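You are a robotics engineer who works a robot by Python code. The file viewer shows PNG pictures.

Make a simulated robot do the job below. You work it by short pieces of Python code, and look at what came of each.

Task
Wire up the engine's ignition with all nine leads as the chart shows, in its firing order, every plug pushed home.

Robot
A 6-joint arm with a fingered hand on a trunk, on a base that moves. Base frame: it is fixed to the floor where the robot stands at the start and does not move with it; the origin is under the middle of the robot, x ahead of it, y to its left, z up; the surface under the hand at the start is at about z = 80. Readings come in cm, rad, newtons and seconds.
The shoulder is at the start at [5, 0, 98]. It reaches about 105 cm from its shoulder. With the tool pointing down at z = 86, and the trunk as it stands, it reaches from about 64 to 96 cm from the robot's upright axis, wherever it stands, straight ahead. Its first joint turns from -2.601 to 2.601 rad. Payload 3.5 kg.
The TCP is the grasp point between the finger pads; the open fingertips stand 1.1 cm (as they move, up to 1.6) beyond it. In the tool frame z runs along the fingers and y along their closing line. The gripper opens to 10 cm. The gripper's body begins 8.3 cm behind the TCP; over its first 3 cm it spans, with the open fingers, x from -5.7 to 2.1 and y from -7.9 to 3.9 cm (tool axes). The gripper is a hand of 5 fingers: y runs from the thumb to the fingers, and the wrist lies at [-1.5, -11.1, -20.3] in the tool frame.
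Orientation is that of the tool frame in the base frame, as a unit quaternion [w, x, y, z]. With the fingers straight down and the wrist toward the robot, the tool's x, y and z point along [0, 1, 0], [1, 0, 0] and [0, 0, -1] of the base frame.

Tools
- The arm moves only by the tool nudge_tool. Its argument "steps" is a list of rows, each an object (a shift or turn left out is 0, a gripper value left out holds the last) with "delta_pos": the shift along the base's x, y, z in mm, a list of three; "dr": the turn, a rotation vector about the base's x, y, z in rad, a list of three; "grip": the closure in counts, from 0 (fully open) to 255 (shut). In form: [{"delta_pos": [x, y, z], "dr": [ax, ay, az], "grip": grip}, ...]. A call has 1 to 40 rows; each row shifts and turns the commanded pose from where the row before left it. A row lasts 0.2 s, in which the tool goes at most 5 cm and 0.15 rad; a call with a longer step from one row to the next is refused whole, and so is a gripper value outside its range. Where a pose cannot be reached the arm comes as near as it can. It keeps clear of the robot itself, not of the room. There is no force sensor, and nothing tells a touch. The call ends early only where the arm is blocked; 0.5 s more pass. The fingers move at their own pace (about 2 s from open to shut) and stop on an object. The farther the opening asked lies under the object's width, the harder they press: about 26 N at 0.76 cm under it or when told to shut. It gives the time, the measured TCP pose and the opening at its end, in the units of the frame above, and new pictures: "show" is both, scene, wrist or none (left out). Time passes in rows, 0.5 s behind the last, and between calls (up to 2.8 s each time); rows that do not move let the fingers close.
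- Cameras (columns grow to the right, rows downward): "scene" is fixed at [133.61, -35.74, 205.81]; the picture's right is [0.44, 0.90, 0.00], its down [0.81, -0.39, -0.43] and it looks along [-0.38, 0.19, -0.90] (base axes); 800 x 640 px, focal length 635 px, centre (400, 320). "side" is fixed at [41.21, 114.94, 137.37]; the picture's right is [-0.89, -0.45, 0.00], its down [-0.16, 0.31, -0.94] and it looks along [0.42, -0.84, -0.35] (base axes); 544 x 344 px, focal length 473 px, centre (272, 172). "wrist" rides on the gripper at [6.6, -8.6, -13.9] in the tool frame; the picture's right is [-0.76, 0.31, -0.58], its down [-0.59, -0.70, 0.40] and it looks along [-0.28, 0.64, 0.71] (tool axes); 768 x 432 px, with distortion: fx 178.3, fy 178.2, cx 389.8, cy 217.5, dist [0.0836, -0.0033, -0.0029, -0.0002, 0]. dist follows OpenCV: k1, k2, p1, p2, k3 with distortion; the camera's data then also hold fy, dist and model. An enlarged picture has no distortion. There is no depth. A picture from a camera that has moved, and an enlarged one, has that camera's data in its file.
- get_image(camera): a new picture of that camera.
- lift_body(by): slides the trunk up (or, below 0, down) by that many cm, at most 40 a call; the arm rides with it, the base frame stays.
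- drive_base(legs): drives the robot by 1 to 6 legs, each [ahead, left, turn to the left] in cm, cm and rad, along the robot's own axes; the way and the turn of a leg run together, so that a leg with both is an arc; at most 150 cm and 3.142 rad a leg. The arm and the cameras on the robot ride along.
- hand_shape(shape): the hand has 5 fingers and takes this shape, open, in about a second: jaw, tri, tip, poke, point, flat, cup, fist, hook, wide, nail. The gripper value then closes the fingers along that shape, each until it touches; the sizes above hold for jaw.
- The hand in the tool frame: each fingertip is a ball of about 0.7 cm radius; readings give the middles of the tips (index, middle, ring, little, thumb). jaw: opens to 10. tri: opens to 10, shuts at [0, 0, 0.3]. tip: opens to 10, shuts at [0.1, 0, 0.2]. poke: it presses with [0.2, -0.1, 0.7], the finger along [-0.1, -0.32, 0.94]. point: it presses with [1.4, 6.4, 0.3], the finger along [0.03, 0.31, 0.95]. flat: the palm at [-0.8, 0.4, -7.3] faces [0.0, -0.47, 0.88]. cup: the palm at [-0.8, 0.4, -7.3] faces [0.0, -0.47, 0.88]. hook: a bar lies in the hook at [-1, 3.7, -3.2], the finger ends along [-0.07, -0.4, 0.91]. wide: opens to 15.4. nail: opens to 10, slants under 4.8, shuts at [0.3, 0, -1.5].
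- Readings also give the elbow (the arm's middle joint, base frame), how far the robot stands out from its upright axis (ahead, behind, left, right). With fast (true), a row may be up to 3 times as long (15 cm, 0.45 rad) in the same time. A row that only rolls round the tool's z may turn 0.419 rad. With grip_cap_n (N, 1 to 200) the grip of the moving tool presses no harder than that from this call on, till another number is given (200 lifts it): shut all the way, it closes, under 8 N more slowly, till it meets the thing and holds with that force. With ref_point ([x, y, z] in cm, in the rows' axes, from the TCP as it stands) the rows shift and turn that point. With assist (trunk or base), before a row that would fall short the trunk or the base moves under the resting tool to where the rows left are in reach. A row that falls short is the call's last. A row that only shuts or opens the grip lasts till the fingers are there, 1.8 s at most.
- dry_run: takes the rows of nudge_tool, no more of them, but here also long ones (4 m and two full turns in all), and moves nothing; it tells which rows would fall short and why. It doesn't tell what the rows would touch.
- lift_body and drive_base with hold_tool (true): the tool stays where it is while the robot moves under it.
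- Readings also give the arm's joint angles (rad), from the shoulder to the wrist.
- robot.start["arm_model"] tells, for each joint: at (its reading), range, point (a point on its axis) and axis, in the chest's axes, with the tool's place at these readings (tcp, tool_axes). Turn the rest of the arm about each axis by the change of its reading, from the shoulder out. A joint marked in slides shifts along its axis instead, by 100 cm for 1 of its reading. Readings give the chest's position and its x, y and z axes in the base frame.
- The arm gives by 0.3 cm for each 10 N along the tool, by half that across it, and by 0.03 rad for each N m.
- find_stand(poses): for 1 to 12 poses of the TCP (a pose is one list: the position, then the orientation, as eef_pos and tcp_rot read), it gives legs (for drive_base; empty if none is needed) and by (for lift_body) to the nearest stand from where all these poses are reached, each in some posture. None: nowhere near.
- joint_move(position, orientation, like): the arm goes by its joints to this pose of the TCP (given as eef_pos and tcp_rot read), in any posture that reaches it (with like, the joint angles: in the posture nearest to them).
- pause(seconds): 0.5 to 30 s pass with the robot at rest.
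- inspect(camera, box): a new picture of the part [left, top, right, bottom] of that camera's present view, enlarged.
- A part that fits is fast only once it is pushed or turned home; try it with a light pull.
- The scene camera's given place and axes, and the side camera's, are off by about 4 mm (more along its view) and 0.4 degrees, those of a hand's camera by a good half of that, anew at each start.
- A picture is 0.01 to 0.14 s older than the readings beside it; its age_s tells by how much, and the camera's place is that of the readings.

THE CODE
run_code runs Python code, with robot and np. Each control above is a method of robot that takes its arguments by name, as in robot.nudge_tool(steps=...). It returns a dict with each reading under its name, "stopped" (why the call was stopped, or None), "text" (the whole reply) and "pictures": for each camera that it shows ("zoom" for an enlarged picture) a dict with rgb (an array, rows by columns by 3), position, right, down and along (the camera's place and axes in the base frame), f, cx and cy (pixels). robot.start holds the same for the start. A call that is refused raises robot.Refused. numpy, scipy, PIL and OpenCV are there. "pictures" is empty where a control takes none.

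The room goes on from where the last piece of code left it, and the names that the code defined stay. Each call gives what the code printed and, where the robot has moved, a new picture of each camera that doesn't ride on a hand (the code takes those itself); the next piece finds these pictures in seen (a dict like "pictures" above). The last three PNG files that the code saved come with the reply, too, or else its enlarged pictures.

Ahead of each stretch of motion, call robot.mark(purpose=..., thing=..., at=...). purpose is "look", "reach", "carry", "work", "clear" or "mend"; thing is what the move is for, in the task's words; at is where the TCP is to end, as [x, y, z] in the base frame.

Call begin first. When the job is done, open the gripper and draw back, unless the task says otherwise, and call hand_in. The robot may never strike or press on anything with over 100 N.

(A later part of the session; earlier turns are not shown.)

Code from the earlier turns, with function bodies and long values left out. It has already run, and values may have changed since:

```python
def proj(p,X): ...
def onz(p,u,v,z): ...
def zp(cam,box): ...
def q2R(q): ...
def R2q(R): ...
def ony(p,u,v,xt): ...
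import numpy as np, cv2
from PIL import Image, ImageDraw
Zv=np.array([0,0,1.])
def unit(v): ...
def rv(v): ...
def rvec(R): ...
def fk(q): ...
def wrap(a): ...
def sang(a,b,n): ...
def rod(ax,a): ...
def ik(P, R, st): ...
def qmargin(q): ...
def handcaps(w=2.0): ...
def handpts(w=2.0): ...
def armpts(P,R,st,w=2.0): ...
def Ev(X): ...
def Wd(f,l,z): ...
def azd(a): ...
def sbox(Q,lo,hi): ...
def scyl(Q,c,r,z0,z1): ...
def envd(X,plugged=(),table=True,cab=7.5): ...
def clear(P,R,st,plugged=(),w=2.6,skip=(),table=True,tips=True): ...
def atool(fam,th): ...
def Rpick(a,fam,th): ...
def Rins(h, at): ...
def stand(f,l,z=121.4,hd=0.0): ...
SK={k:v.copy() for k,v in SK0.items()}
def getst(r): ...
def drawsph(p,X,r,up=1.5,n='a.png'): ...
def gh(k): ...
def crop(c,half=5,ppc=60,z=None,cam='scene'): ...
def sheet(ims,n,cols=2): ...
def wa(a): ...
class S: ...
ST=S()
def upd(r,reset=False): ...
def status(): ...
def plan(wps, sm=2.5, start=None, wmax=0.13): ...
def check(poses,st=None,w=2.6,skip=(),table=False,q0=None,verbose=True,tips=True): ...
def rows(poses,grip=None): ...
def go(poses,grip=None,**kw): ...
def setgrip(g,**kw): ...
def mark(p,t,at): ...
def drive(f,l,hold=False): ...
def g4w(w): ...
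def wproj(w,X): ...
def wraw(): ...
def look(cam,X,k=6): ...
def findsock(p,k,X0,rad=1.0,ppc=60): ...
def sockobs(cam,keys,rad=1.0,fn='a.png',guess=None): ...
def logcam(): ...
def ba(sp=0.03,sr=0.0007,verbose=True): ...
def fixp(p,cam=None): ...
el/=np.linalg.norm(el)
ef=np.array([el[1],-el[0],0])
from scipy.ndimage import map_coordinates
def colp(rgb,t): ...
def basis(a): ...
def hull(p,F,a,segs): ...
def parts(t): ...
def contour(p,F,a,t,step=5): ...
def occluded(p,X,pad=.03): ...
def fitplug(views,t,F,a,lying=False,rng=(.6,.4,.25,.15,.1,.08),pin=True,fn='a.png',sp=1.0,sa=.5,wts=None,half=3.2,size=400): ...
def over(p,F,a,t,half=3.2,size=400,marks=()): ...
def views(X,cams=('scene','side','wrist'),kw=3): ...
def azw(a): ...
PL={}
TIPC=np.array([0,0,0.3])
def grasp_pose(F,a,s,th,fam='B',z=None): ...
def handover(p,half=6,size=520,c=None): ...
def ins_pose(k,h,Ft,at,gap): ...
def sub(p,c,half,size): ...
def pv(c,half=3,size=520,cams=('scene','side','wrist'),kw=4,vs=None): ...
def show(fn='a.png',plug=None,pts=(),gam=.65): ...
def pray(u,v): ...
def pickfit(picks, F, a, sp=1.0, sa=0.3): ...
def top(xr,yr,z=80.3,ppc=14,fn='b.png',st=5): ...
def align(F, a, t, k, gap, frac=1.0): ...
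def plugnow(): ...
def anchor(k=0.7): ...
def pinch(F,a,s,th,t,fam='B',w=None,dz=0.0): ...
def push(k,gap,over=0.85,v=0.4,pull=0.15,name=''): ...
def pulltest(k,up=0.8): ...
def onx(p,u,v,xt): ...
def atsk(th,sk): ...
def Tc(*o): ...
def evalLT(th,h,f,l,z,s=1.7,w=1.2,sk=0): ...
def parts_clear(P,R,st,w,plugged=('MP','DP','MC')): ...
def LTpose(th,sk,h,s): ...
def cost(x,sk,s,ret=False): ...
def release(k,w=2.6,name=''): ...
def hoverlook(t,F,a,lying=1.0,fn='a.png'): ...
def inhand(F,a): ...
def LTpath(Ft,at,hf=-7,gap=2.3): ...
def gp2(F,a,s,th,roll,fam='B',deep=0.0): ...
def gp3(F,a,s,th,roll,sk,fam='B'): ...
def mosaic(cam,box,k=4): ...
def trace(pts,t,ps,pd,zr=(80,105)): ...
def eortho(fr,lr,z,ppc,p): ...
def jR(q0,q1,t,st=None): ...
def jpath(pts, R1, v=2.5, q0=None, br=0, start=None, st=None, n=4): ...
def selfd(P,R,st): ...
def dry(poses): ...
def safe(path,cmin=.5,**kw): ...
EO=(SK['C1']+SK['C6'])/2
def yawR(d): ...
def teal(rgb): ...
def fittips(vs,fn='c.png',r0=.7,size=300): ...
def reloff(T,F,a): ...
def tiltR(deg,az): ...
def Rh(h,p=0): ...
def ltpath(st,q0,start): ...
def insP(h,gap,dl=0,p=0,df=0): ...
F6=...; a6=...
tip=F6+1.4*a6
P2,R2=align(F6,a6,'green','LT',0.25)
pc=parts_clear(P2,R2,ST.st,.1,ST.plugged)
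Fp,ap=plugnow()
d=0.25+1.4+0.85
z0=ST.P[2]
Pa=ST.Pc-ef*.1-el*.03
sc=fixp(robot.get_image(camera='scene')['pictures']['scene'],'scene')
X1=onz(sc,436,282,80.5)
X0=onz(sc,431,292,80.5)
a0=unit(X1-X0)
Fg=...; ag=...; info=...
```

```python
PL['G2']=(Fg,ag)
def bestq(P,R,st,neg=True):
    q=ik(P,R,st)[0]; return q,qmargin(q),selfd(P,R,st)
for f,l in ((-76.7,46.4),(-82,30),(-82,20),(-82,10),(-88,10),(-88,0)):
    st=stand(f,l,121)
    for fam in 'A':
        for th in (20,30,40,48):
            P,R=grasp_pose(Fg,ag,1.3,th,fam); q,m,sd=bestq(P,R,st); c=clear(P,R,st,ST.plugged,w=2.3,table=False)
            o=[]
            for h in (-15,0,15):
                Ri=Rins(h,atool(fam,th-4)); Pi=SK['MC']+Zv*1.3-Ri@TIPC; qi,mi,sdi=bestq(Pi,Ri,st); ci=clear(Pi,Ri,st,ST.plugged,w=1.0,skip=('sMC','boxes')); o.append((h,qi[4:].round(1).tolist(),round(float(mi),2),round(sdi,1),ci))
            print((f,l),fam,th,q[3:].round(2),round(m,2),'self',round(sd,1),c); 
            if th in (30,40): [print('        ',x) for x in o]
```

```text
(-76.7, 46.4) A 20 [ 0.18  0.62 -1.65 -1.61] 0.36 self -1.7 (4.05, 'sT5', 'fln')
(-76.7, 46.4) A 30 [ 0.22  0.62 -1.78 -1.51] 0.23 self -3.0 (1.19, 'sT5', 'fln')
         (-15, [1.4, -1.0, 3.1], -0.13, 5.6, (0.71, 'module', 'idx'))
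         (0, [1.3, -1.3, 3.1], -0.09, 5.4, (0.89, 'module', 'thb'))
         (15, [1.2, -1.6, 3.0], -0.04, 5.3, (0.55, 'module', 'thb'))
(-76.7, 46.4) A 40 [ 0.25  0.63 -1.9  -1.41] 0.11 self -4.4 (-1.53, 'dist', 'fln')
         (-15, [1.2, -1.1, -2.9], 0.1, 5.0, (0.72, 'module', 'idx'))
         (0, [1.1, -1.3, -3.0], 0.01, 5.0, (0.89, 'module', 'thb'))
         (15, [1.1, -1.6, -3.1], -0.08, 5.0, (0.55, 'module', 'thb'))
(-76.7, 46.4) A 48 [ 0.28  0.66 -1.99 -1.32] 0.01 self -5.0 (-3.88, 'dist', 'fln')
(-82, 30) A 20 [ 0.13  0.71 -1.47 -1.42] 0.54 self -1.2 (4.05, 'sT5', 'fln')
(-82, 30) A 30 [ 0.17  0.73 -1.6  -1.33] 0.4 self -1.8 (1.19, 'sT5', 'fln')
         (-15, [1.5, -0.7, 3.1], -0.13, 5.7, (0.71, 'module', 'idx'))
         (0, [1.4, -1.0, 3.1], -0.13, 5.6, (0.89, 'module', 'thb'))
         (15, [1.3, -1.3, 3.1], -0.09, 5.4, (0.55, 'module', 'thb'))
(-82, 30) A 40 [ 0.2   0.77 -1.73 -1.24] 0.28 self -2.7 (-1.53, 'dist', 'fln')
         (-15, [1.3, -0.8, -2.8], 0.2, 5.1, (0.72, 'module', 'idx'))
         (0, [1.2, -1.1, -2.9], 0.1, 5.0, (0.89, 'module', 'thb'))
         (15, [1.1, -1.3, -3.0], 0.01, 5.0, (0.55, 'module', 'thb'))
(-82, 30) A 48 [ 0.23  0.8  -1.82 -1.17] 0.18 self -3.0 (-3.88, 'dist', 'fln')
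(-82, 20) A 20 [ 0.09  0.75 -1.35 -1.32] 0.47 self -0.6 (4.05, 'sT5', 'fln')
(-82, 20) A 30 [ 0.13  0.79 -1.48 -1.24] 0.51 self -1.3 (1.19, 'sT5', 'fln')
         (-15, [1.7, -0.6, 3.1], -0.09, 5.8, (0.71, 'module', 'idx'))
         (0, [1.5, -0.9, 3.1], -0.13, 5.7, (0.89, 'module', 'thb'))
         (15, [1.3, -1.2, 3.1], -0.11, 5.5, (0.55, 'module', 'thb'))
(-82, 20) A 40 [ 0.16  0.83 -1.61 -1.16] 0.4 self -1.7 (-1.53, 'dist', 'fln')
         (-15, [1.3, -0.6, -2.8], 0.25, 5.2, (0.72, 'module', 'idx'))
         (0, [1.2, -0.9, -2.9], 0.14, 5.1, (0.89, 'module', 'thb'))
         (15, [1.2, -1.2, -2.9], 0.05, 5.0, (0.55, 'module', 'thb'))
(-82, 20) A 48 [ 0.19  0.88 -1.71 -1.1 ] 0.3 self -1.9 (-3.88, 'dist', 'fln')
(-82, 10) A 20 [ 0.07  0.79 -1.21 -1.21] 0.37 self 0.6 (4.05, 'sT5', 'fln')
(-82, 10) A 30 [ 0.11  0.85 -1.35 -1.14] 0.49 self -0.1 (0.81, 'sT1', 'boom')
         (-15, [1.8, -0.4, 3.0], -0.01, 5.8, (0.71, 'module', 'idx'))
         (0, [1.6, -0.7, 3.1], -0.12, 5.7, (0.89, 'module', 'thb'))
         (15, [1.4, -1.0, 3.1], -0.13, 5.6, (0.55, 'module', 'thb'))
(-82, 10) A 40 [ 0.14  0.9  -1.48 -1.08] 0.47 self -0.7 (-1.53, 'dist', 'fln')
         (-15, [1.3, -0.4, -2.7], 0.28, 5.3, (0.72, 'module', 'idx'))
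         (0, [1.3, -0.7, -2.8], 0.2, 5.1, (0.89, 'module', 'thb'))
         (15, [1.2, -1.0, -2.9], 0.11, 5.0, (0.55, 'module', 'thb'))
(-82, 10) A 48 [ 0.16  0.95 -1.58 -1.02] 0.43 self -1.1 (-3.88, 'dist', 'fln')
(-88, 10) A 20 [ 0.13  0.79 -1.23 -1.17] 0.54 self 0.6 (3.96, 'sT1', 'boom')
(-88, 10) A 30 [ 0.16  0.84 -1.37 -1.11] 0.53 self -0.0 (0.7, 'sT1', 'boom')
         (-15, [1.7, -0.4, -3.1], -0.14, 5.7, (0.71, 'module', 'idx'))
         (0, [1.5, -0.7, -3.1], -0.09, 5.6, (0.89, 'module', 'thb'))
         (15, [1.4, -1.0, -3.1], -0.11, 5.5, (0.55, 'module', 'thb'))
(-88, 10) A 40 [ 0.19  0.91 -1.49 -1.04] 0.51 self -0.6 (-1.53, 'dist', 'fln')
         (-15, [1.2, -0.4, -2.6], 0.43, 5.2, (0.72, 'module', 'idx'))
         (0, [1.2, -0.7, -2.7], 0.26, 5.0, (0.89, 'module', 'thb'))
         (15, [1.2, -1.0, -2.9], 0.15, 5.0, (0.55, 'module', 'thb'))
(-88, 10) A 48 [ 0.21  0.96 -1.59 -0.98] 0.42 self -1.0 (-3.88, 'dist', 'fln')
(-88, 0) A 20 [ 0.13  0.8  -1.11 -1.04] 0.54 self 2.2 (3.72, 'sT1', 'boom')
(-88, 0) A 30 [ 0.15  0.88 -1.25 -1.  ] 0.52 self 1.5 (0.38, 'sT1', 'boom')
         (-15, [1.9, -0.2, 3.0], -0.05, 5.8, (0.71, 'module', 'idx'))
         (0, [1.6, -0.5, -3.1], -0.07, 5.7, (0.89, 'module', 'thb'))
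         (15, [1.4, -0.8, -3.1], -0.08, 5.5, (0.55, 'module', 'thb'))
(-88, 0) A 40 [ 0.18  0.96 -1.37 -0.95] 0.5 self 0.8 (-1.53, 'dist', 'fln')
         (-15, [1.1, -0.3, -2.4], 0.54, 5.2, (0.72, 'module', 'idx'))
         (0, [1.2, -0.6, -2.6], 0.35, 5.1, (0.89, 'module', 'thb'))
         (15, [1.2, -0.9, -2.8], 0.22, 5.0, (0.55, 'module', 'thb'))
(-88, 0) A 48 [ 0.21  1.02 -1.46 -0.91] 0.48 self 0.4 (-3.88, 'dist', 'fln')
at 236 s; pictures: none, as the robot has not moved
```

```python
P0=ST.Pc-el*.5-Zv*.1; R0=ST.Rc
def rel(df,dl,dz,yaw,p=0): return P0+ef*df+el*dl+Zv*dz, rv(np.cross(Zv,azd(yaw-3))*np.radians(p))@yawR(yaw)@R0
wp=[(*rel(-1.6,-.3,.7,-4,1.5),.6),(*rel(-2.6,-.5,2.2,-12,2),.8),(*rel(-2.2,-.8,6,-22,0),1.4),(*rel(0,2,11,-26,4),2.2)]
pathR=plan(wp,sm=1.5,start=(P0,R0),wmax=.05)
pl=ST.plugged+['LT']
for P,R in [(P0,R0)]+pathR:
    pc=parts_clear(P,R,ST.st,1.6,pl); q=ik(P,R,ST.st)[0]; k=sorted(pc,key=lambda k:pc[k][0])[:4]; print(Ev(P)[0].round(1),q[3:].round(2),[(x,pc[x]) for x in k])
```

```text
[ -9.3 -23.7  85.8] [ 0.31  1.4  -0.18 -0.3 ] [('coil', (-0.22, 'thb')), ('pLT', (-0.2, 'thb')), ('chart', (1.1, 'boom')), ('boxes', (1.13, 'thb'))]
[ -9.5 -23.7  85.9] [ 0.31  1.37 -0.17 -0.27] [('pLT', (-0.22, 'thb')), ('coil', (-0.11, 'thb')), ('chart', (1.08, 'boom')), ('boxes', (1.21, 'thb'))]
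[-10.  -23.8  86.1] [ 0.3   1.3  -0.15 -0.19] [('pLT', (-0.17, 'thb')), ('coil', (0.18, 'thb')), ('chart', (1.04, 'boom')), ('boxes', (1.44, 'thb'))]
[-10.5 -23.9  86.3] [ 0.3   1.19 -0.13 -0.08] [('pLT', (0.02, 'thb')), ('coil', (0.53, 'thb')), ('chart', (1.05, 'boom')), ('boxes', (1.75, 'thb'))]
[-10.9 -24.   86.7] [ 0.29  1.01 -0.11  0.11] [('pLT', (0.28, 'thb')), ('coil', (0.84, 'thb')), ('chart', (1.23, 'boom')), ('boxes', (2.17, 'thb'))]
[-11.3 -24.1  87.1] [ 0.29  0.56 -0.08  0.58] [('chart', (0.34, 'boom')), ('pLT', (0.48, 'thb')), ('coil', (1.04, 'thb')), ('boxes', (2.71, 'thb'))]
[-11.7 -24.1  87.7] [ 0.28 -0.2  -0.07  1.35] [('chart', (0.51, 'boom')), ('pLT', (0.71, 'thb')), ('coil', (1.22, 'thb')), ('boxes', (3.28, 'thb'))]
[-11.8 -24.2  88.4] [ 0.28 -0.72 -0.11  1.89] [('chart', (1.01, 'boom')), ('pLT', (1.04, 'thb')), ('coil', (1.29, 'thb')), ('sCT', (3.52, 'thb'))]
[-11.8 -24.3  89.4] [ 0.28 -0.97 -0.15  2.17] [('pLT', (1.01, 'thb')), ('coil', (1.18, 'thb')), ('chart', (1.27, 'boom')), ('sCT', (3.14, 'thb'))]
[-11.7 -24.4  90.4] [ 0.28 -1.1  -0.2   2.32] [('pLT', (0.8, 'thb')), ('coil', (1.17, 'thb')), ('chart', (1.77, 'boom')), ('sCT', (2.96, 'thb'))]
[-11.5 -24.4  91.5] [ 0.27 -1.16 -0.25  2.41] [('pLT', (0.59, 'thb')), ('coil', (1.51, 'thb')), ('chart', (2.36, 'boom')), ('sCT', (2.8, 'thb'))]
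[-11.  -23.9  92.9] [ 0.27 -1.13 -0.32  2.39] [('pLT', (0.45, 'thb')), ('sCT', (2.14, 'thb')), ('coil', (2.17, 'thb')), ('chart', (3.05, 'boom'))]
[-10.3 -22.9  94.6] [ 0.27 -1.06 -0.38  2.32] [('pLT', (1.91, 'thb')), ('sCT', (2.17, 'thb')), ('coil', (3.2, 'thb')), ('chart', (4.02, 'boom'))]
[ -9.6 -22.   96.2] [ 0.26 -1.02 -0.45  2.28] [('sCT', (3.1, 'thb')), ('pLT', (3.36, 'idx')), ('coil', (4.59, 'thb')), ('chart', (5.58, 'boom'))]
[ -9.3 -21.7  96.8] [ 0.26 -1.01 -0.47  2.26] [('sCT', (3.51, 'thb')), ('pLT', (3.94, 'idx')), ('coil', (5.17, 'thb')), ('chart', (6.3, 'boom'))]
at 236 s; pictures: none, as the robot has not moved
```

```python
wp=[(*rel(-1.3,-.3,.6,-2,2.5),.5),(*rel(-2.0,-.5,1.5,-8,5),.5),(*rel(-2.2,-.7,3.5,-16,4),1.0),(*rel(-1.8,-.8,6.5,-22,2),1.5),(*rel(0,2,11,-26,4),2.2)]
pathR=plan(wp,sm=1.5,start=(P0,R0),wmax=.045)
mn=9
for P,R in pathR:
    pc=parts_clear(P,R,ST.st,1.6,pl); q=ik(P,R,ST.st)[0]; k=sorted(pc,key=lambda k:pc[k][0])[:3]; print(Ev(P)[0].round(1),q[3:].round(2),[(x,pc[x]) for x in k]); mn=min(mn,pc['chart'][0])
print(mn)
if mn>.45 and dry([(P0,R0)]+pathR):
    mark('clear','green plug in coil LT',pathR[-1][0])
    rs=rows([(ST.Pc-el*.15-Zv*.1,R0),(P0,R0),(P0,R0)],grip=g4w(1.65)); r=robot.nudge_tool(steps=rs); ST.Pc=P0; upd(r); status(); ST.plugged.append('LT')
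    if ST.w>1.2:
        go(pathR)
        pv(SK['LT']+Zv*2,4,size=520,kw=2.5); show('a.png',(SK['LT'],-Zv,'green'))
```

```text
[ -9.4 -23.7  85.9] [ 0.31  1.37 -0.18 -0.27] [('pLT', (-0.22, 'thb')), ('coil', (-0.13, 'thb')), ('chart', (1.03, 'boom'))]
[ -9.8 -23.8  86.1] [ 0.31  1.27 -0.17 -0.18] [('pLT', (-0.21, 'thb')), ('coil', (0.13, 'thb')), ('chart', (0.85, 'boom'))]
[-10.2 -23.9  86.3] [ 0.3   1.16 -0.16 -0.07] [('pLT', (-0.09, 'thb')), ('coil', (0.43, 'thb')), ('chart', (0.68, 'boom'))]
[-10.6 -24.   86.5] [ 0.3   1.01 -0.15  0.08] [('pLT', (0.08, 'thb')), ('chart', (0.68, 'boom')), ('coil', (0.7, 'thb'))]
[-10.9 -24.1  86.8] [ 0.3   0.71 -0.13  0.39] [('pLT', (0.2, 'thb')), ('chart', (0.29, 'boom')), ('coil', (0.86, 'thb'))]
[-11.2 -24.1  87.1] [ 0.29  0.29 -0.12  0.81] [('chart', (-0.18, 'boom')), ('pLT', (0.33, 'thb')), ('coil', (0.99, 'thb'))]
[-11.3 -24.2  87.6] [ 0.29 -0.11 -0.13  1.22] [('chart', (0.14, 'boom')), ('pLT', (0.4, 'thb')), ('coil', (1.06, 'thb'))]
[-11.4 -24.3  88.2] [ 0.29 -0.44 -0.14  1.57] [('pLT', (0.61, 'thb')), ('chart', (0.98, 'boom')), ('coil', (1.05, 'thb'))]
[-11.5 -24.3  88.8] [ 0.28 -0.68 -0.17  1.84] [('pLT', (0.77, 'thb')), ('coil', (1.05, 'thb')), ('chart', (1.21, 'boom'))]
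[-11.5 -24.4  89.5] [ 0.28 -0.84 -0.2   2.02] [('pLT', (0.69, 'thb')), ('coil', (1.0, 'thb')), ('chart', (1.6, 'boom'))]
[-11.3 -24.4  90.6] [ 0.28 -0.95 -0.24  2.16] [('pLT', (0.49, 'thb')), ('coil', (1.07, 'thb')), ('chart', (1.87, 'boom'))]
[-11.2 -24.4  91.7] [ 0.28 -1.03 -0.28  2.26] [('pLT', (0.27, 'thb')), ('coil', (1.58, 'thb')), ('chart', (2.24, 'boom'))]
[-10.8 -24.   93.1] [ 0.27 -1.05 -0.33  2.29] [('pLT', (0.34, 'thb')), ('sCT', (2.15, 'thb')), ('coil', (2.36, 'thb'))]
[-10.1 -23.   94.8] [ 0.27 -1.03 -0.39  2.28] [('pLT', (1.97, 'thb')), ('sCT', (2.28, 'thb')), ('coil', (3.32, 'thb'))]
[ -9.5 -22.   96.3] [ 0.26 -1.01 -0.45  2.27] [('sCT', (3.14, 'thb')), ('pLT', (3.4, 'idx')), ('coil', (4.62, 'thb'))]
[ -9.3 -21.7  96.8] [ 0.26 -1.01 -0.47  2.26] [('sCT', (3.51, 'thb')), ('pLT', (3.94, 'idx')), ('coil', (5.17, 'thb'))]
-0.18
at 236 s; pictures: none, as the robot has not moved
```

```python
best=None
for b in (1.0,1.3):
  for p in (0,1.5,3):
    for up in (.8,1.5,2.4):
      for yw in (-10,-13):
        wp=[(*rel(-b,-.2,.3,-1.5,p/2),.5),(*rel(-b-.2,-.45,up,yw,p),.6),(*rel(-2.2,-.7,4,-19,2),1.0),(*rel(-1.9,-.8,6.5,-23,2),1.5),(*rel(0,2,11,-26,4),2.2)]
        pa=plan(wp,sm=1.3,start=(P0,R0),wmax=.04); qs=np.array([ik(P,R,ST.st)[0] for P,R in pa]); pcs=[parts_clear(P,R,ST.st,1.6,pl) for P,R in pa]
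        ch=min(x['chart'][0] for x in pcs); co=min(x['coil'][0] for x in pcs[2:]); j=np.abs(np.diff(qs,axis=0)).max()
        print(b,p,up,yw,ch,co,round(j,2),qs[:,5].max().round(2),len(pa))
```

```text
1.0 0 0.8 -10 0.88 0.43 1.23 -0.03 16
1.0 0 0.8 -13 0.89 0.35 1.39 -0.03 17
1.0 0 1.5 -10 0.88 0.43 1.05 -0.04 16
1.0 0 1.5 -13 0.88 0.35 1.18 -0.04 16
1.0 0 2.4 -10 0.82 0.43 0.87 -0.05 16
1.0 0 2.4 -13 0.88 0.35 1.0 -0.04 16
1.0 1.5 0.8 -10 0.87 0.43 0.75 -0.05 16
1.0 1.5 0.8 -13 0.87 0.35 0.84 -0.05 17
1.0 1.5 1.5 -10 0.87 0.43 0.67 -0.06 16
1.0 1.5 1.5 -13 0.87 0.35 0.75 -0.05 16
1.0 1.5 2.4 -10 0.59 0.43 0.61 -0.07 16
1.0 1.5 2.4 -13 0.86 0.35 0.67 -0.06 16
1.0 3 0.8 -10 0.85 0.43 0.58 -0.08 16
1.0 3 0.8 -13 0.86 0.34 0.59 -0.07 17
1.0 3 1.5 -10 0.84 0.43 0.56 -0.08 16
1.0 3 1.5 -13 0.85 0.35 0.6 -0.08 16
1.0 3 2.4 -10 0.51 0.43 0.53 -0.09 16
1.0 3 2.4 -13 0.78 0.35 0.57 -0.08 16
1.3 0 0.8 -10 0.69 0.5 1.07 -0.03 17
1.3 0 0.8 -13 0.69 0.53 1.16 -0.03 17
1.3 0 1.5 -10 0.69 0.5 0.92 -0.04 17
1.3 0 1.5 -13 0.69 0.5 1.05 -0.03 17
1.3 0 2.4 -10 0.56 0.5 0.78 -0.05 17
1.3 0 2.4 -13 0.69 0.5 0.9 -0.04 17
1.3 1.5 0.8 -10 0.67 0.54 0.85 -0.06 16
1.3 1.5 0.8 -13 0.67 0.52 0.88 -0.05 17
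1.3 1.5 1.5 -10 0.67 0.54 0.76 -0.06 16
1.3 1.5 1.5 -13 0.67 0.53 0.84 -0.06 16
1.3 1.5 2.4 -10 0.48 0.54 0.68 -0.07 16
1.3 1.5 2.4 -13 0.67 0.53 0.76 -0.06 16
1.3 3 0.8 -10 0.66 0.49 0.59 -0.08 17
1.3 3 0.8 -13 0.65 0.52 0.66 -0.07 17
1.3 3 1.5 -10 0.63 0.49 0.55 -0.09 17
1.3 3 1.5 -13 0.66 0.49 0.6 -0.08 17
1.3 3 2.4 -10 0.32 0.49 0.51 -0.09 17
1.3 3 2.4 -13 0.59 0.49 0.56 -0.08 17
at 236 s; pictures: none, as the robot has not moved
```

```python
wp=[(*rel(-1.0,-.2,.3,-1.5,1.5),.5),(*rel(-1.2,-.45,1.5,-10,3),.25),(*rel(-2.2,-.7,4,-19,2),1.0),(*rel(-1.9,-.8,6.5,-23,2),1.5),(*rel(0,2,11,-26,4),2.2)]
pathR=plan(wp,sm=1.3,start=(P0,R0),wmax=.05); check(pathR,w=1.6)
if dry([(P0,R0)]+pathR):
    mark('clear','green plug in coil LT',pathR[-1][0])
    rs=rows([(ST.Pc-el*.15-Zv*.1,R0),(P0,R0),(P0,R0)],grip=g4w(1.65)); r=robot.nudge_tool(steps=rs); ST.Pc=P0; upd(r); status(); ST.plugged.append('LT')
    if ST.w>1.2:
        go(pathR)
        pv(SK['LT']+Zv*2,4,size=520,kw=2.5); show('a.png',(SK['LT'],-Zv,'green'))
```

```text
rows 16 clear (-0.1, 'coil', 'thb', 0) qmargin (np.float64(0.115), 0, array([ 1.17,  1.23,  0.  ,  0.31,  1.37, -0.18, -0.26])) jump 0.44 qend [ 1.01  1.37  0.    0.26 -1.01 -0.47  2.26]
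t 237.2 P [ 84.36 -46.08  85.69] E [ -9.255 -23.456  85.69 ] err [ 0.102  0.209 -0.134] rerr [ 0.002 -0.004  0.002] w 1.91 stopped None
   q [ 1.166  1.22   0.     0.309  1.426 -0.182 -0.323] stand [-76.811  46.486 120.91 ] -0.002 idx [0.14 1.67 0.31] thb [ 0.26 -1.35  0.27]
t 240.8 P [ 84.82 -44.01  96.87] E [ -9.292 -21.335  96.87 ] err [0.093 0.335 0.046] rerr [ 0.004 -0.005  0.006] w 1.71 stopped None
   q [ 1.011  1.372  0.     0.26  -0.997 -0.468  2.258] stand [-76.804  46.498 120.91 ] -0.002 idx [0.08 1.48 0.31] thb [-0.04 -1.63  0.2 ]
at 241 s; pictures: scene, side, a.png
```

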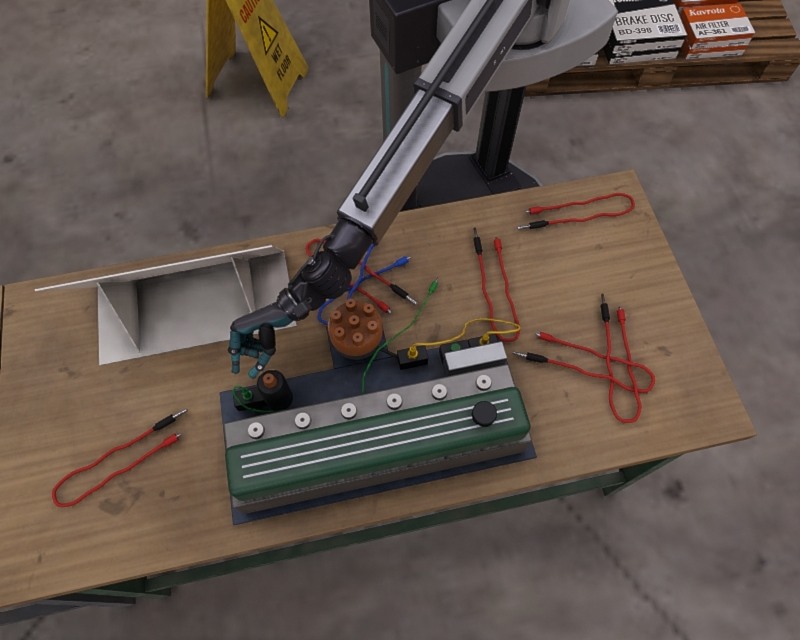

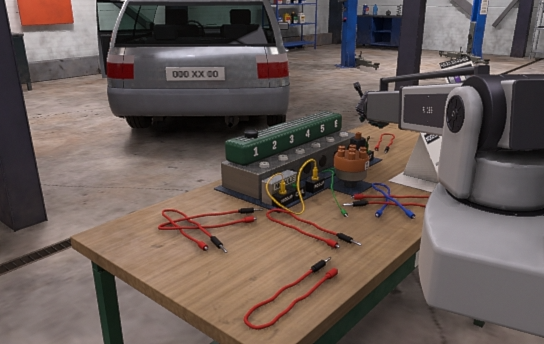

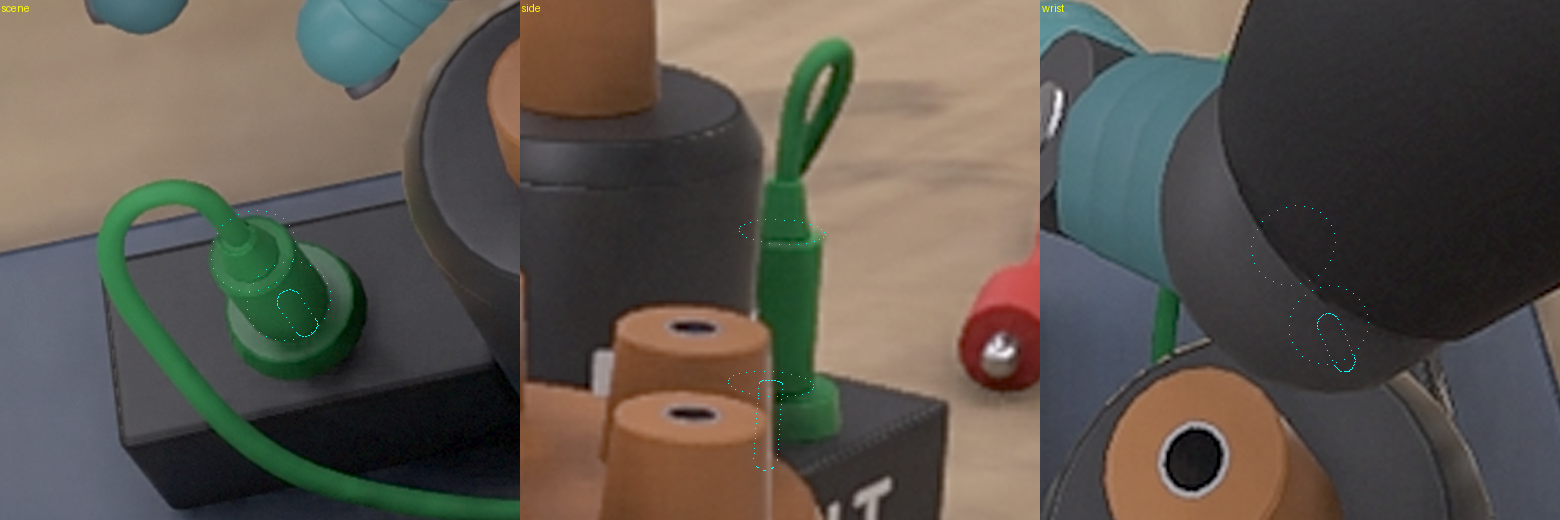

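```python
anchor()
print(clear(ST.Pc,ST.Rc,ST.st,ST.plugged,w=10))
for f,l,z in ((-76.8,46.5,121),(-76.8,46.5,106),(-77,60,121)):
    st=stand(f,l,z)
    for th in (10,20,30,38,46):
        P,R=grasp_pose(Fg,ag,1.3,th,'B'); c=clear(P,R,st,ST.plugged,w=2.3,table=False)
        print((f,l,z),th,[(q[3:].round(2).tolist(),round(float(qmargin(q)),2)) for q in ik(P,R,st)],'self',round(selfd(P,R,st),1),c)
    for th in (20,28,42):
      for h in (-15,0,15):
        Ri=Rins(h,atool('B',th)); Pi=SK['MC']+Zv*1.3-Ri@TIPC; print('    MC',th,h,[(q[3:].round(2).tolist(),round(float(qmargin(q)),2)) for q in ik(Pi,Ri,st)][0],clear(Pi,Ri,st,ST.plugged,w=1.0,skip=('sMC','boxes')))
```

```text
anchor: cam-tcp [ 0.175 -0.105  0.032] Pc [ 84.853 -44.147  96.868]
(3.37, 'sCT', 'thb')
(-76.8, 46.5, 121) 10 [([0.14, -0.56, -1.63, 1.88], 0.38), ([0.14, 2.58, 1.63, -1.26], 0.28)] self 6.8 (4.4, 'pMP', 'cam')
(-76.8, 46.5, 121) 20 [([0.17, -0.53, -1.76, 1.76], 0.25), ([0.17, 2.61, 1.76, -1.38], 0.25)] self 6.7 (3.85, 'pMP', 'boom')
(-76.8, 46.5, 121) 30 [([0.21, -0.52, -1.89, 1.65], 0.12), ([0.21, 2.62, 1.89, -1.49], 0.12)] self 6.5 (1.71, 'module', 'cam')
(-76.8, 46.5, 121) 38 [([0.24, -0.52, -1.99, 1.56], 0.02), ([0.24, 2.62, 1.99, -1.58], 0.02)] self 6.3 (-0.48, 'module', 'cam')
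(-76.8, 46.5, 121) 46 [([0.26, -0.53, -2.08, 1.48], -0.08), ([0.26, 2.61, 2.08, -1.66], -0.08)] self 6.0 (-1.39, 'module', 'cam')
    MC 20 -15 ([0.08, -1.84, -0.67, -2.8], 0.2) (0.55, 'module', 'thb')
    MC 20 0 ([0.06, -2.36, -0.4, -2.45], 0.31) (0.89, 'module', 'thb')
    MC 20 15 ([0.06, 2.81, -0.31, -1.49], 0.06) (0.63, 'module', 'idx')
    MC 28 -15 ([0.07, -1.6, -0.64, -3.11], -0.11) (0.55, 'module', 'thb')
    MC 28 0 ([0.05, -1.94, -0.32, -2.94], 0.06) (0.89, 'module', 'thb')
    MC 28 15 ([0.06, 2.76, -0.15, -1.52], 0.1) (0.62, 'module', 'idx')
    MC 42 -15 ([0.08, -1.18, -0.71, 2.64], 0.36) (0.55, 'module', 'thb')
    MC 42 0 ([0.06, -1.13, -0.4, 2.42], 0.28) (0.89, 'module', 'thb')
    MC 42 15 ([0.05, -0.39, -0.14, 1.49], 0.27) (0.59, 'module', 'idx')
(-76.8, 46.5, 106) 10 [([0.11, -0.58, -1.84, 1.74], 0.17), ([0.11, 2.56, 1.84, -1.4], 0.17)] self 6.6 (4.4, 'pMP', 'cam')
(-76.8, 46.5, 106) 20 [([0.14, -0.57, -1.96, 1.63], 0.05), ([0.14, 2.58, 1.96, -1.51], 0.05)] self 6.3 (3.65, 'pMP', 'boom')
(-76.8, 46.5, 106) 30 [([0.18, -0.57, -2.08, 1.53], -0.07), ([0.18, 2.57, 2.08, -1.62], -0.07)] self 6.1 (1.71, 'module', 'cam')
(-76.8, 46.5, 106) 38 [([0.2, -0.58, -2.17, 1.44], -0.16), ([0.2, 2.56, 2.17, -1.7], -0.16)] self 5.8 (-0.48, 'module', 'cam')
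(-76.8, 46.5, 106) 46 [([0.22, -0.6, -2.25, 1.35], -0.25), ([0.22, 2.54, 2.25, -1.79], -0.25)] self 5.6 (-1.39, 'module', 'cam')
    MC 20 -15 ([0.01, -1.5, -0.64, 3.05], -0.05) (0.55, 'module', 'thb')
    MC 20 0 ([-0.0, -1.64, -0.28, 3.08], -0.08) (0.89, 'module', 'thb')
    MC 20 15 ([0.0, 1.83, -0.1, -0.5], 0.0) (0.63, 'module', 'idx')
    MC 28 -15 ([0.02, -1.25, -0.68, 2.74], 0.08) (0.55, 'module', 'thb')
    MC 28 0 ([-0.0, -1.11, -0.34, 2.47], -0.01) (0.89, 'module', 'thb')
    MC 28 15 ([0.0, 0.38, -0.15, 0.86], 0.0) (0.62, 'module', 'idx')
    MC 42 -15 ([0.03, -0.93, -0.84, 2.3], 0.17) (0.55, 'module', 'thb')
    MC 42 0 ([0.01, -0.71, -0.57, 1.94], 0.06) (0.89, 'module', 'thb')
    MC 42 15 ([0.01, -0.13, -0.42, 1.23], 0.05) (0.59, 'module', 'idx')
(-77, 60, 121) 10 [([0.2, -0.62, -1.55, 1.71], 0.45), ([0.2, 2.52, 1.55, -1.43], 0.34)] self 6.9 (4.4, 'pMP', 'cam')
(-77, 60, 121) 20 [([0.24, -0.61, -1.69, 1.6], 0.31), ([0.24, 2.53, 1.69, -1.55], 0.31)] self 6.7 (3.67, 'pMP', 'boom')
(-77, 60, 121) 30 [([0.27, -0.62, -1.83, 1.49], 0.18), ([0.27, 2.52, 1.83, -1.65], 0.18)] self 6.5 (1.71, 'module', 'cam')
(-77, 60, 121) 38 [([0.3, -0.63, -1.93, 1.4], 0.08), ([0.3, 2.51, 1.93, -1.74], 0.08)] self 6.3 (-0.48, 'module', 'cam')
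(-77, 60, 121) 46 [([0.33, -0.65, -2.02, 1.32], -0.02), ([0.33, 2.49, 2.02, -1.82], -0.02)] self 6.0 (-1.39, 'module', 'cam')
    MC 20 -15 ([0.12, -2.02, -0.45, -2.74], 0.26) (0.55, 'module', 'thb')
    MC 20 0 ([0.12, -2.95, -0.24, -1.96], -0.09) (0.89, 'module', 'thb')
    MC 20 15 ([0.13, 2.15, -0.37, -0.91], 0.41) (0.63, 'module', 'idx')
    MC 28 -15 ([0.12, -1.66, -0.42, 3.11], -0.11) (0.55, 'module', 'thb')
    MC 28 0 ([0.11, -2.35, -0.12, -2.64], 0.37) (0.89, 'module', 'thb')
    MC 28 15 ([0.13, 1.79, -0.26, -0.64], 0.45) (0.62, 'module', 'idx')
    MC 42 -15 ([0.12, -1.09, -0.52, 2.43], 0.53) (0.55, 'module', 'thb')
    MC 42 0 ([0.11, -0.74, -0.25, 1.91], 0.52) (0.89, 'module', 'thb')
    MC 42 15 ([0.12, 0.6, -0.23, 0.4], 0.53) (0.59, 'module', 'idx')
at 241 s; pictures: none, as the robot has not moved
```

```python
Pg,Rg=grasp_pose(Fg,ag,1.3,20,'B'); Ph=Pg-Rg[:,2]*3.5+Zv*1
wps=jpath([Wd(-12,-10,101),Wd(-20,8,101),Wd(-25.5,17,92),Ph],Rg,v=3.2,n=8)
path=plan(wps,sm=2.5,wmax=.14); ok=safe(path,1.5,w=5,table=True)
for P,R in path[::2]: print(Ev(P)[0].round(1),ik(P,R,ST.st)[0][3:].round(2),clear(P,R,ST.st,ST.plugged,w=5))
if ok:
    mark('reach','green lead, second plug',Pg)
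    r=robot.hand_shape(shape='nail'); upd(r); status(); print(ST.tips)
    go(path,grip=g4w(2.4)); print(ST.tips)
    pv(ST.P-ST.R[:,2]*1.5,5,size=520,kw=2); show('a.png',None,pts=[ST.P+ST.R@t for t in ST.tips])
```

```text
rows 20 clear (3.41, 'sCT', 'thb', 0) qmargin (np.float64(0.189), 19, array([ 0.64,  1.32,  0.  ,  0.17, -0.54, -1.82,  1.72])) jump 0.11 qend [ 0.64  1.32  0.    0.17 -0.54 -1.82  1.72]
   self 6.47
[ -9.4 -20.9  97.1] [ 0.26 -0.98 -0.49  2.24] (3.41, 'sCT', 'thb')
[-10.4 -16.6  98.6] [ 0.23 -0.9  -0.65  2.15] (5.8, 'sCT', 'thb')
[-11.9 -11.  100.5] [ 0.2  -0.84 -0.86  2.06] (7.6, 'chart', 'plm')
[-14.   -5.4 101. ] [ 0.17 -0.79 -1.06  1.99] (7.6, 'sT6', 'thb')
[-16.5   0.2 101. ] [ 0.15 -0.75 -1.25  1.93] (7.35, 'sT3', 'thb')
[-19.    5.7 100.9] [ 0.13 -0.71 -1.44  1.88] (7.6, 'sT5', 'idx')
[-21.4  10.3  98.7] [ 0.12 -0.67 -1.58  1.83] (7.26, 'sT5', 'idx')
[-23.8  14.2  94.8] [ 0.12 -0.63 -1.69  1.8 ] (9.34, 'sT5', 'idx')
[-25.4  17.1  90.2] [ 0.14 -0.58 -1.77  1.76] (9.23, 'table', 'thb')
[-25.6  17.9  85.7] [ 0.17 -0.54 -1.81  1.72] (4.77, 'table', 'thb')
t 241.7 P [ 84.84 -44.02  96.84] E [ -9.27 -21.34  96.84] err [-0.013  0.127 -0.028] rerr [ 0.    -0.001  0.004] w 10.01 stopped None
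   q [ 1.012  1.372  0.     0.26  -0.998 -0.466  2.258] stand [-76.801  46.488 120.91 ] -0.002 idx [ 0.17  5.47 -0.12] thb [-0.07 -5.67  0.23]
[[ 0.17  5.47 -0.12]
 [-0.74 -1.21 -3.32]
 [-2.35 -1.58 -4.1 ]
 [-3.32 -1.71 -4.9 ]
 [-0.07 -5.67  0.23]]
t 246.9 P [77.99 -2.37 84.86] E [-25.678  17.55   84.86 ] err [-0.204 -0.39  -0.205] rerr [-0.004  0.001  0.004] w 2.37 stopped None
   q [ 0.642  1.311  0.     0.173 -0.548 -1.812  1.717] stand [-76.682  46.548 120.98 ] -0.002 idx [ 0.21  1.92 -1.48] thb [ 0.18 -1.94 -1.54]
[[ 0.21  1.92 -1.48]
 [-0.91 -1.1  -3.26]
 [-2.35 -1.72 -4.05]
 [-3.32 -1.71 -4.9 ]
 [ 0.18 -1.94 -1.54]]
at 247 s; pictures: scene, side, a.png
```

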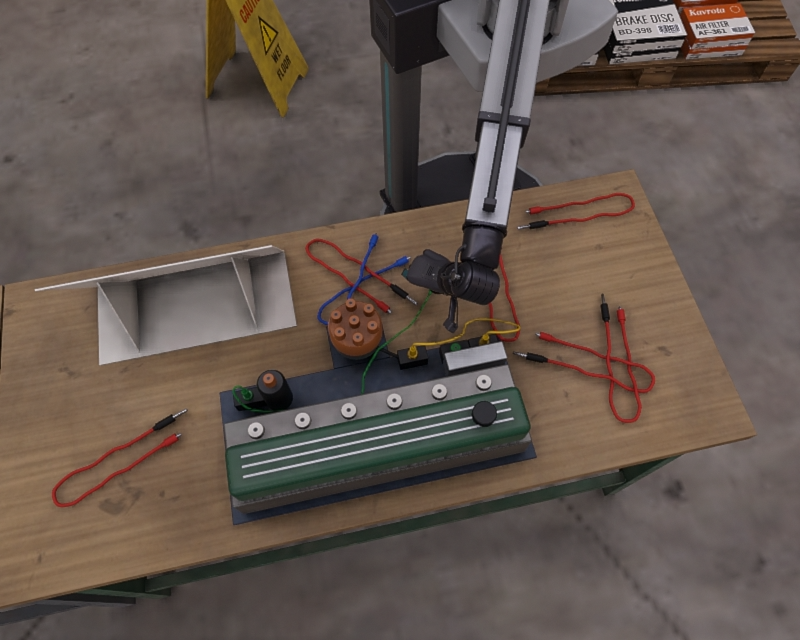

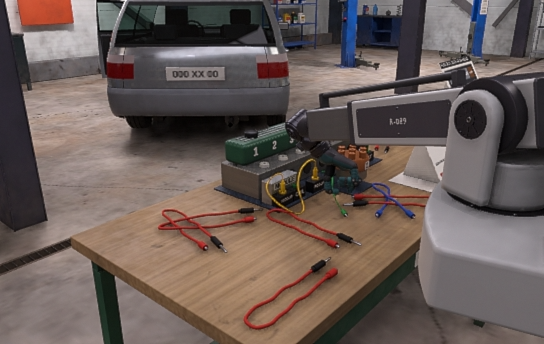

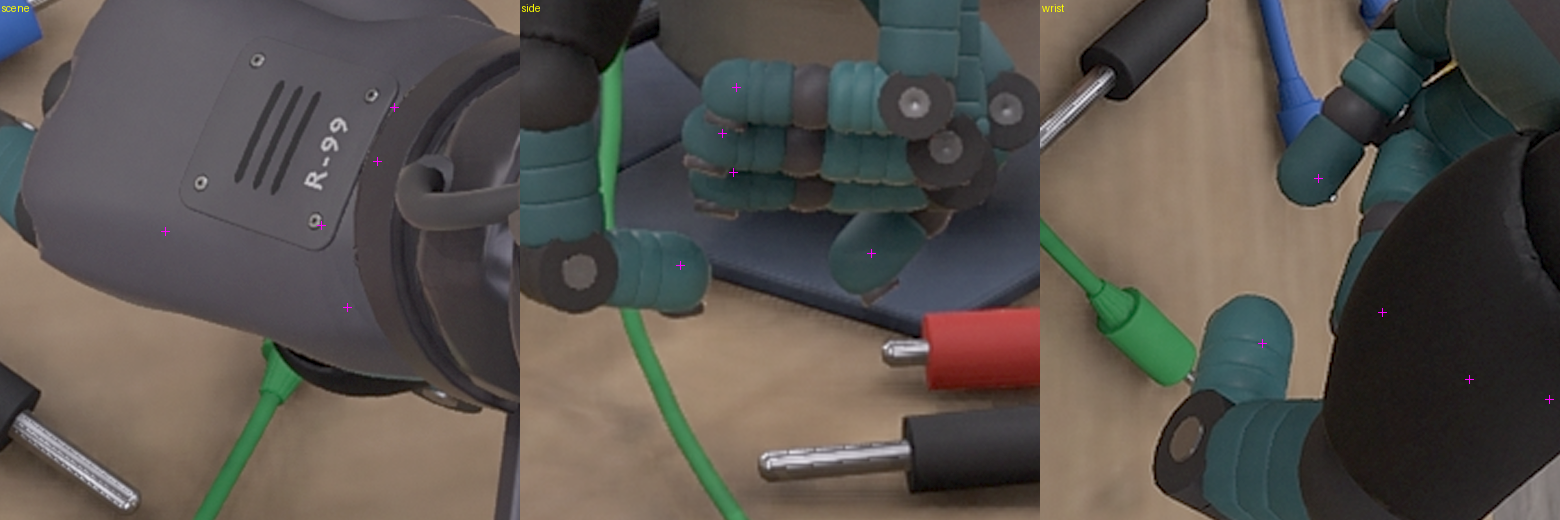

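```python
anchor()
vs=views(Fg,kw=2.5)
F5,a5,info,ims=fitplug(vs,'green',Fg,ag,lying=.15,rng=(.3,.2,.15,.1,.08,.08),fn='b.png',size=400); print(F5,a5,azw(a5),info)
sd_=fixp(zp('side',[262,160,352,217]),'side'); sc_=fixp(zp('scene',[400,290,533,396]),'scene')
sheet([Image.fromarray(sd_['rgb']).resize((816,516)),Image.fromarray(sc_['rgb']).resize((645,516))],'a.png',2)
# yellow cable points: intersect colour masks on a 3D grid
gx=np.mgrid[-20:-6:.15,8:33:.15,80:94:.15].reshape(3,-1).T; X=EO+gx[:,:1]*ef+gx[:,1:2]*el+gx[:,2:]*Zv
def hit(p,t):
    m=colp(p['rgb'],t); uv=proj(p,X); return map_coordinates(m,[uv[:,1]-.5,uv[:,0]-.5],order=1)>.6
YY=gx[hit(sd_,'yellow')&hit(sc_,'yellow')]
for l in range(10,32): 
    s=YY[np.abs(YY[:,1]-l)<.1]
    if len(s): print(l,[np.round(s[np.abs(s[:,2]-z)<.6].mean(0),1).tolist() for z in np.unique(np.round(s[:,2]/1.5)*1.5) if (np.abs(s[:,2]-z)<.6).any()])
TIPN=np.array([.2,0,-1.5])
Rg=Rpick(a5*[1,1,0],'B',20); G=F5-1.25*a5; G[2]=80.8; Pg=G-Rg@TIPN
print('cam at pick',Ev(Pg+np.array([(6.7,-8.9,-14.4),(6.9,-10.3,-16.2)])@Rg.T))
```

```text
anchor: cam-tcp [ 0.068 -0.139 -0.008] Pc [78.075 -2.302 84.919]
[76.171  0.175 80.438] [-0.626  0.78   0.014] 128.72857631188845 [('side', 14, 0.097), ('wrist', 21, 0.011)]
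10 [[-17.9, 10.1, 80.0], [-10.7, 10.0, 84.1], [-10.3, 10.0, 85.5], [-10.3, 10.0, 86.9], [-10.3, 10.0, 88.5], [-9.2, 10.0, 89.6]]
11 [[-18.4, 11.0, 80.0], [-18.1, 11.0, 80.7], [-10.8, 11.0, 84.2], [-11.0, 11.0, 85.4], [-10.9, 11.0, 86.9], [-11.0, 11.0, 88.4], [-10.4, 11.0, 89.9]]
12 [[-18.8, 12.0, 81.1], [-12.1, 12.0, 85.5], [-11.4, 12.0, 87.0], [-10.0, 12.0, 90.4]]
13 [[-19.7, 13.0, 81.1], [-19.3, 13.0, 82.0], [-11.9, 13.0, 85.4], [-11.6, 13.0, 86.4], [-9.7, 13.0, 90.3]]
14 [[-20.0, 14.0, 82.4], [-19.2, 14.0, 85.7], [-9.7, 14.0, 90.1]]
15 [[-19.9, 15.1, 87.0], [-19.8, 15.0, 88.0], [-9.7, 15.0, 89.7]]
16 [[-9.8, 16.0, 89.0], [-9.8, 16.0, 89.5]]
17 [[-10.1, 17.0, 88.8]]
18 [[-10.4, 18.0, 88.3]]
19 [[-11.4, 18.9, 81.1], [-11.5, 19.0, 82.0], [-10.8, 19.0, 87.3], [-10.7, 19.0, 88.1]]
20 [[-11.5, 20.0, 85.9], [-11.3, 20.0, 86.8]]
21 [[-14.1, 21.0, 80.0], [-13.6, 21.1, 81.0], [-13.1, 21.1, 82.5], [-12.6, 21.1, 84.0], [-12.1, 21.1, 85.5], [-11.9, 21.0, 86.7]]
22 [[-13.6, 21.9, 82.6], [-13.2, 22.0, 84.0], [-13.0, 21.9, 85.4], [-12.9, 21.9, 87.0], [-12.9, 21.9, 88.4]]
23 [[-15.6, 23.0, 80.0], [-15.5, 23.0, 81.1], [-15.1, 23.0, 82.4], [-14.8, 23.0, 83.6], [-13.7, 23.0, 87.2], [-13.5, 23.0, 88.2]]
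24 [[-16.6, 24.0, 80.0], [-16.5, 24.1, 80.9], [-15.9, 24.1, 82.5], [-15.3, 24.1, 84.0], [-12.8, 24.0, 85.6], [-10.8, 24.0, 86.9], [-8.4, 24.0, 88.6]]
25 [[-16.9, 25.0, 80.0], [-17.0, 25.0, 80.5], [-10.1, 25.0, 84.1], [-9.7, 25.0, 85.5], [-10.3, 25.0, 86.9], [-9.5, 25.0, 88.4], [-8.7, 25.0, 89.5]]
26 [[-13.6, 26.0, 80.0], [-10.5, 26.0, 84.3], [-10.4, 26.0, 85.5], [-10.6, 26.0, 86.9], [-10.4, 26.0, 88.3], [-9.7, 26.0, 89.9]]
27 [[-16.9, 27.0, 80.0], [-12.1, 27.0, 80.6], [-11.4, 27.0, 85.5], [-10.8, 27.0, 86.9], [-9.3, 27.0, 90.1]]
28 [[-14.6, 28.0, 80.8], [-11.2, 28.0, 85.4], [-12.5, 28.0, 88.5], [-10.9, 28.0, 89.9], [-11.3, 28.0, 91.0]]
29 [[-16.0, 29.0, 81.2], [-12.5, 29.0, 82.1], [-13.5, 29.0, 85.9], [-13.0, 29.0, 87.0], [-12.3, 29.0, 88.3], [-9.1, 29.0, 89.8], [-10.9, 29.0, 91.0]]
30 [[-13.6, 30.0, 82.5], [-11.5, 30.0, 83.4], [-13.0, 30.0, 86.0], [-12.7, 30.1, 86.7], [-9.4, 30.0, 89.7], [-10.6, 30.0, 91.0]]
31 [[-14.3, 31.0, 82.9], [-11.5, 31.0, 84.1], [-9.3, 31.0, 88.9], [-10.2, 31.0, 90.1]]
cam at pick [[-13.288  19.433  90.699]
 [-11.795  20.048  92.322]]
at 247 s; pictures: b.png, a.png
```

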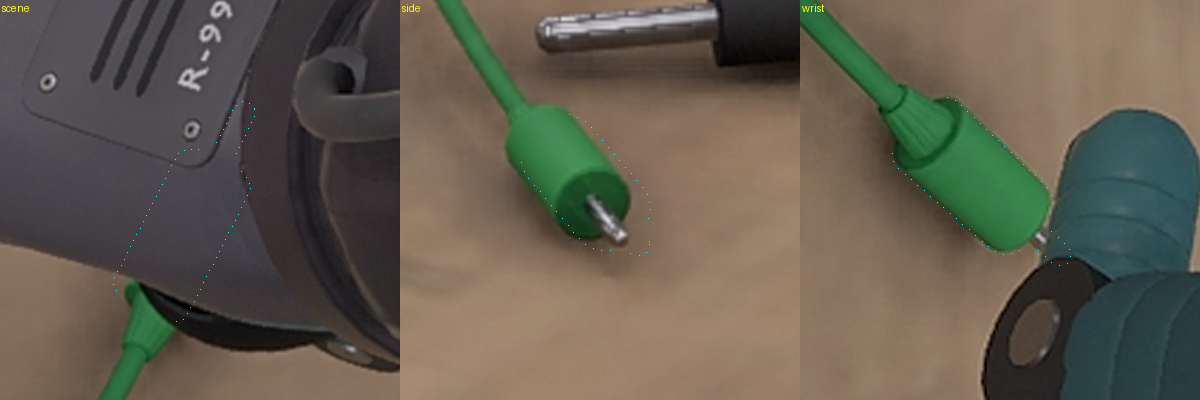

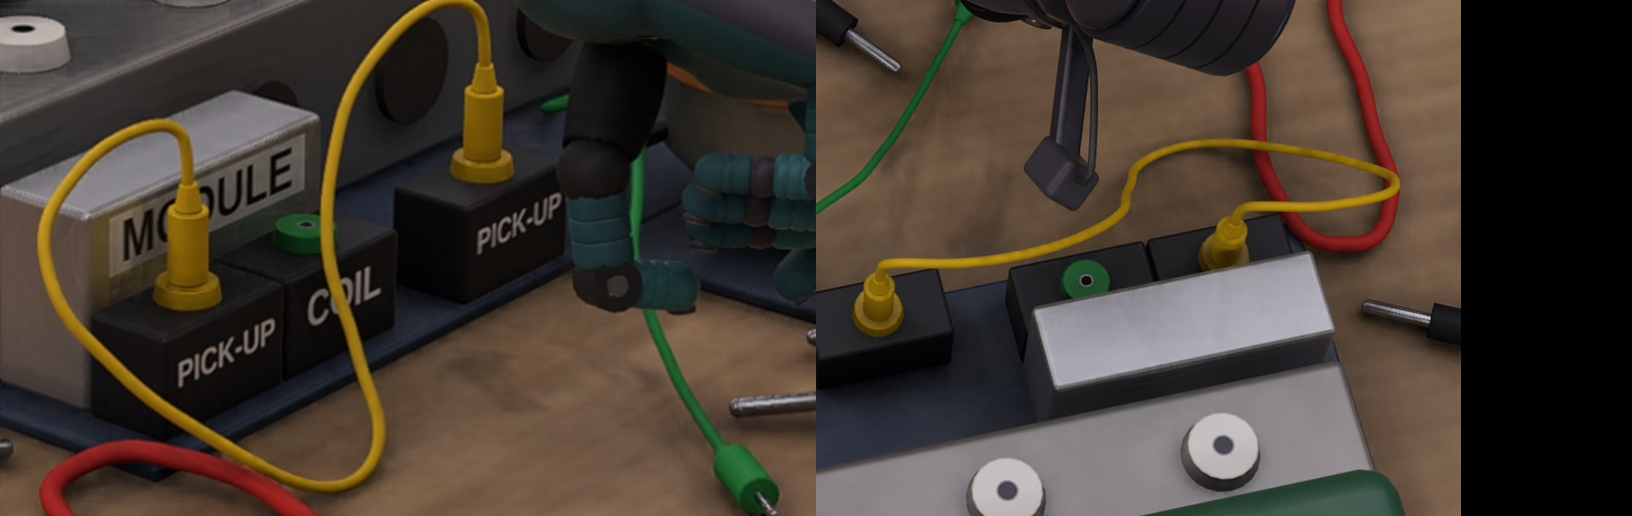

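```python
Fm=(F5+2*Fg)/3; am=unit((a5+ag)*[1,1,0])
Rg=Rpick(am,'B',20); G=Fm-1.3*am; G[2]=80.85; Pg=G-Rg@TIPN
path=plan([(Pg+Zv*1.5,Rg,1.2),(Pg,Rg,.5)],sm=1.5); print(check(path,w=2.4,tips=False),Pg)
if dry(path):
    mark('reach','green lead, second plug',Pg)
    go(path); print('tips z',(ST.P+ST.tips[[0,4]]@ST.R.T)[:,2])
    pv(G+Zv*.5,3.5,size=600,kw=2.5,cams=('side','wrist')); show('a.png',(Fg,ag,'green'),pts=[ST.P+ST.R@t for t in ST.tips[[0,4]]])
```

```text
rows 9 clear (3.83, 'pMP', 'cam', 8) qmargin (np.float64(0.202), 0, array([ 0.64,  1.31,  0.  ,  0.17, -0.55, -1.81,  1.72])) jump 0.02 qend [ 0.63  1.22  0.    0.16 -0.54 -1.71  1.79]
(3.83, np.float64(0.202), np.float64(0.01862738578935108), array([ 0.629,  1.222,  0.   ,  0.162, -0.535, -1.715,  1.785])) [76.79  -0.303 79.509]
t 249.1 P [76.89 -0.13 79.58] E [-27.272  19.47   79.58 ] err [0.1   0.173 0.071] rerr [-0.004  0.006 -0.002] w 2.4 stopped None
   q [ 0.625  1.22   0.     0.162 -0.538 -1.723  1.791] stand [-76.733  46.587 120.99 ] -0.002 idx [ 0.29  1.75 -1.53] thb [ 0.18 -1.94 -1.54]
tips z [80.931 80.951]
at 249 s; pictures: scene, side, a.png
```

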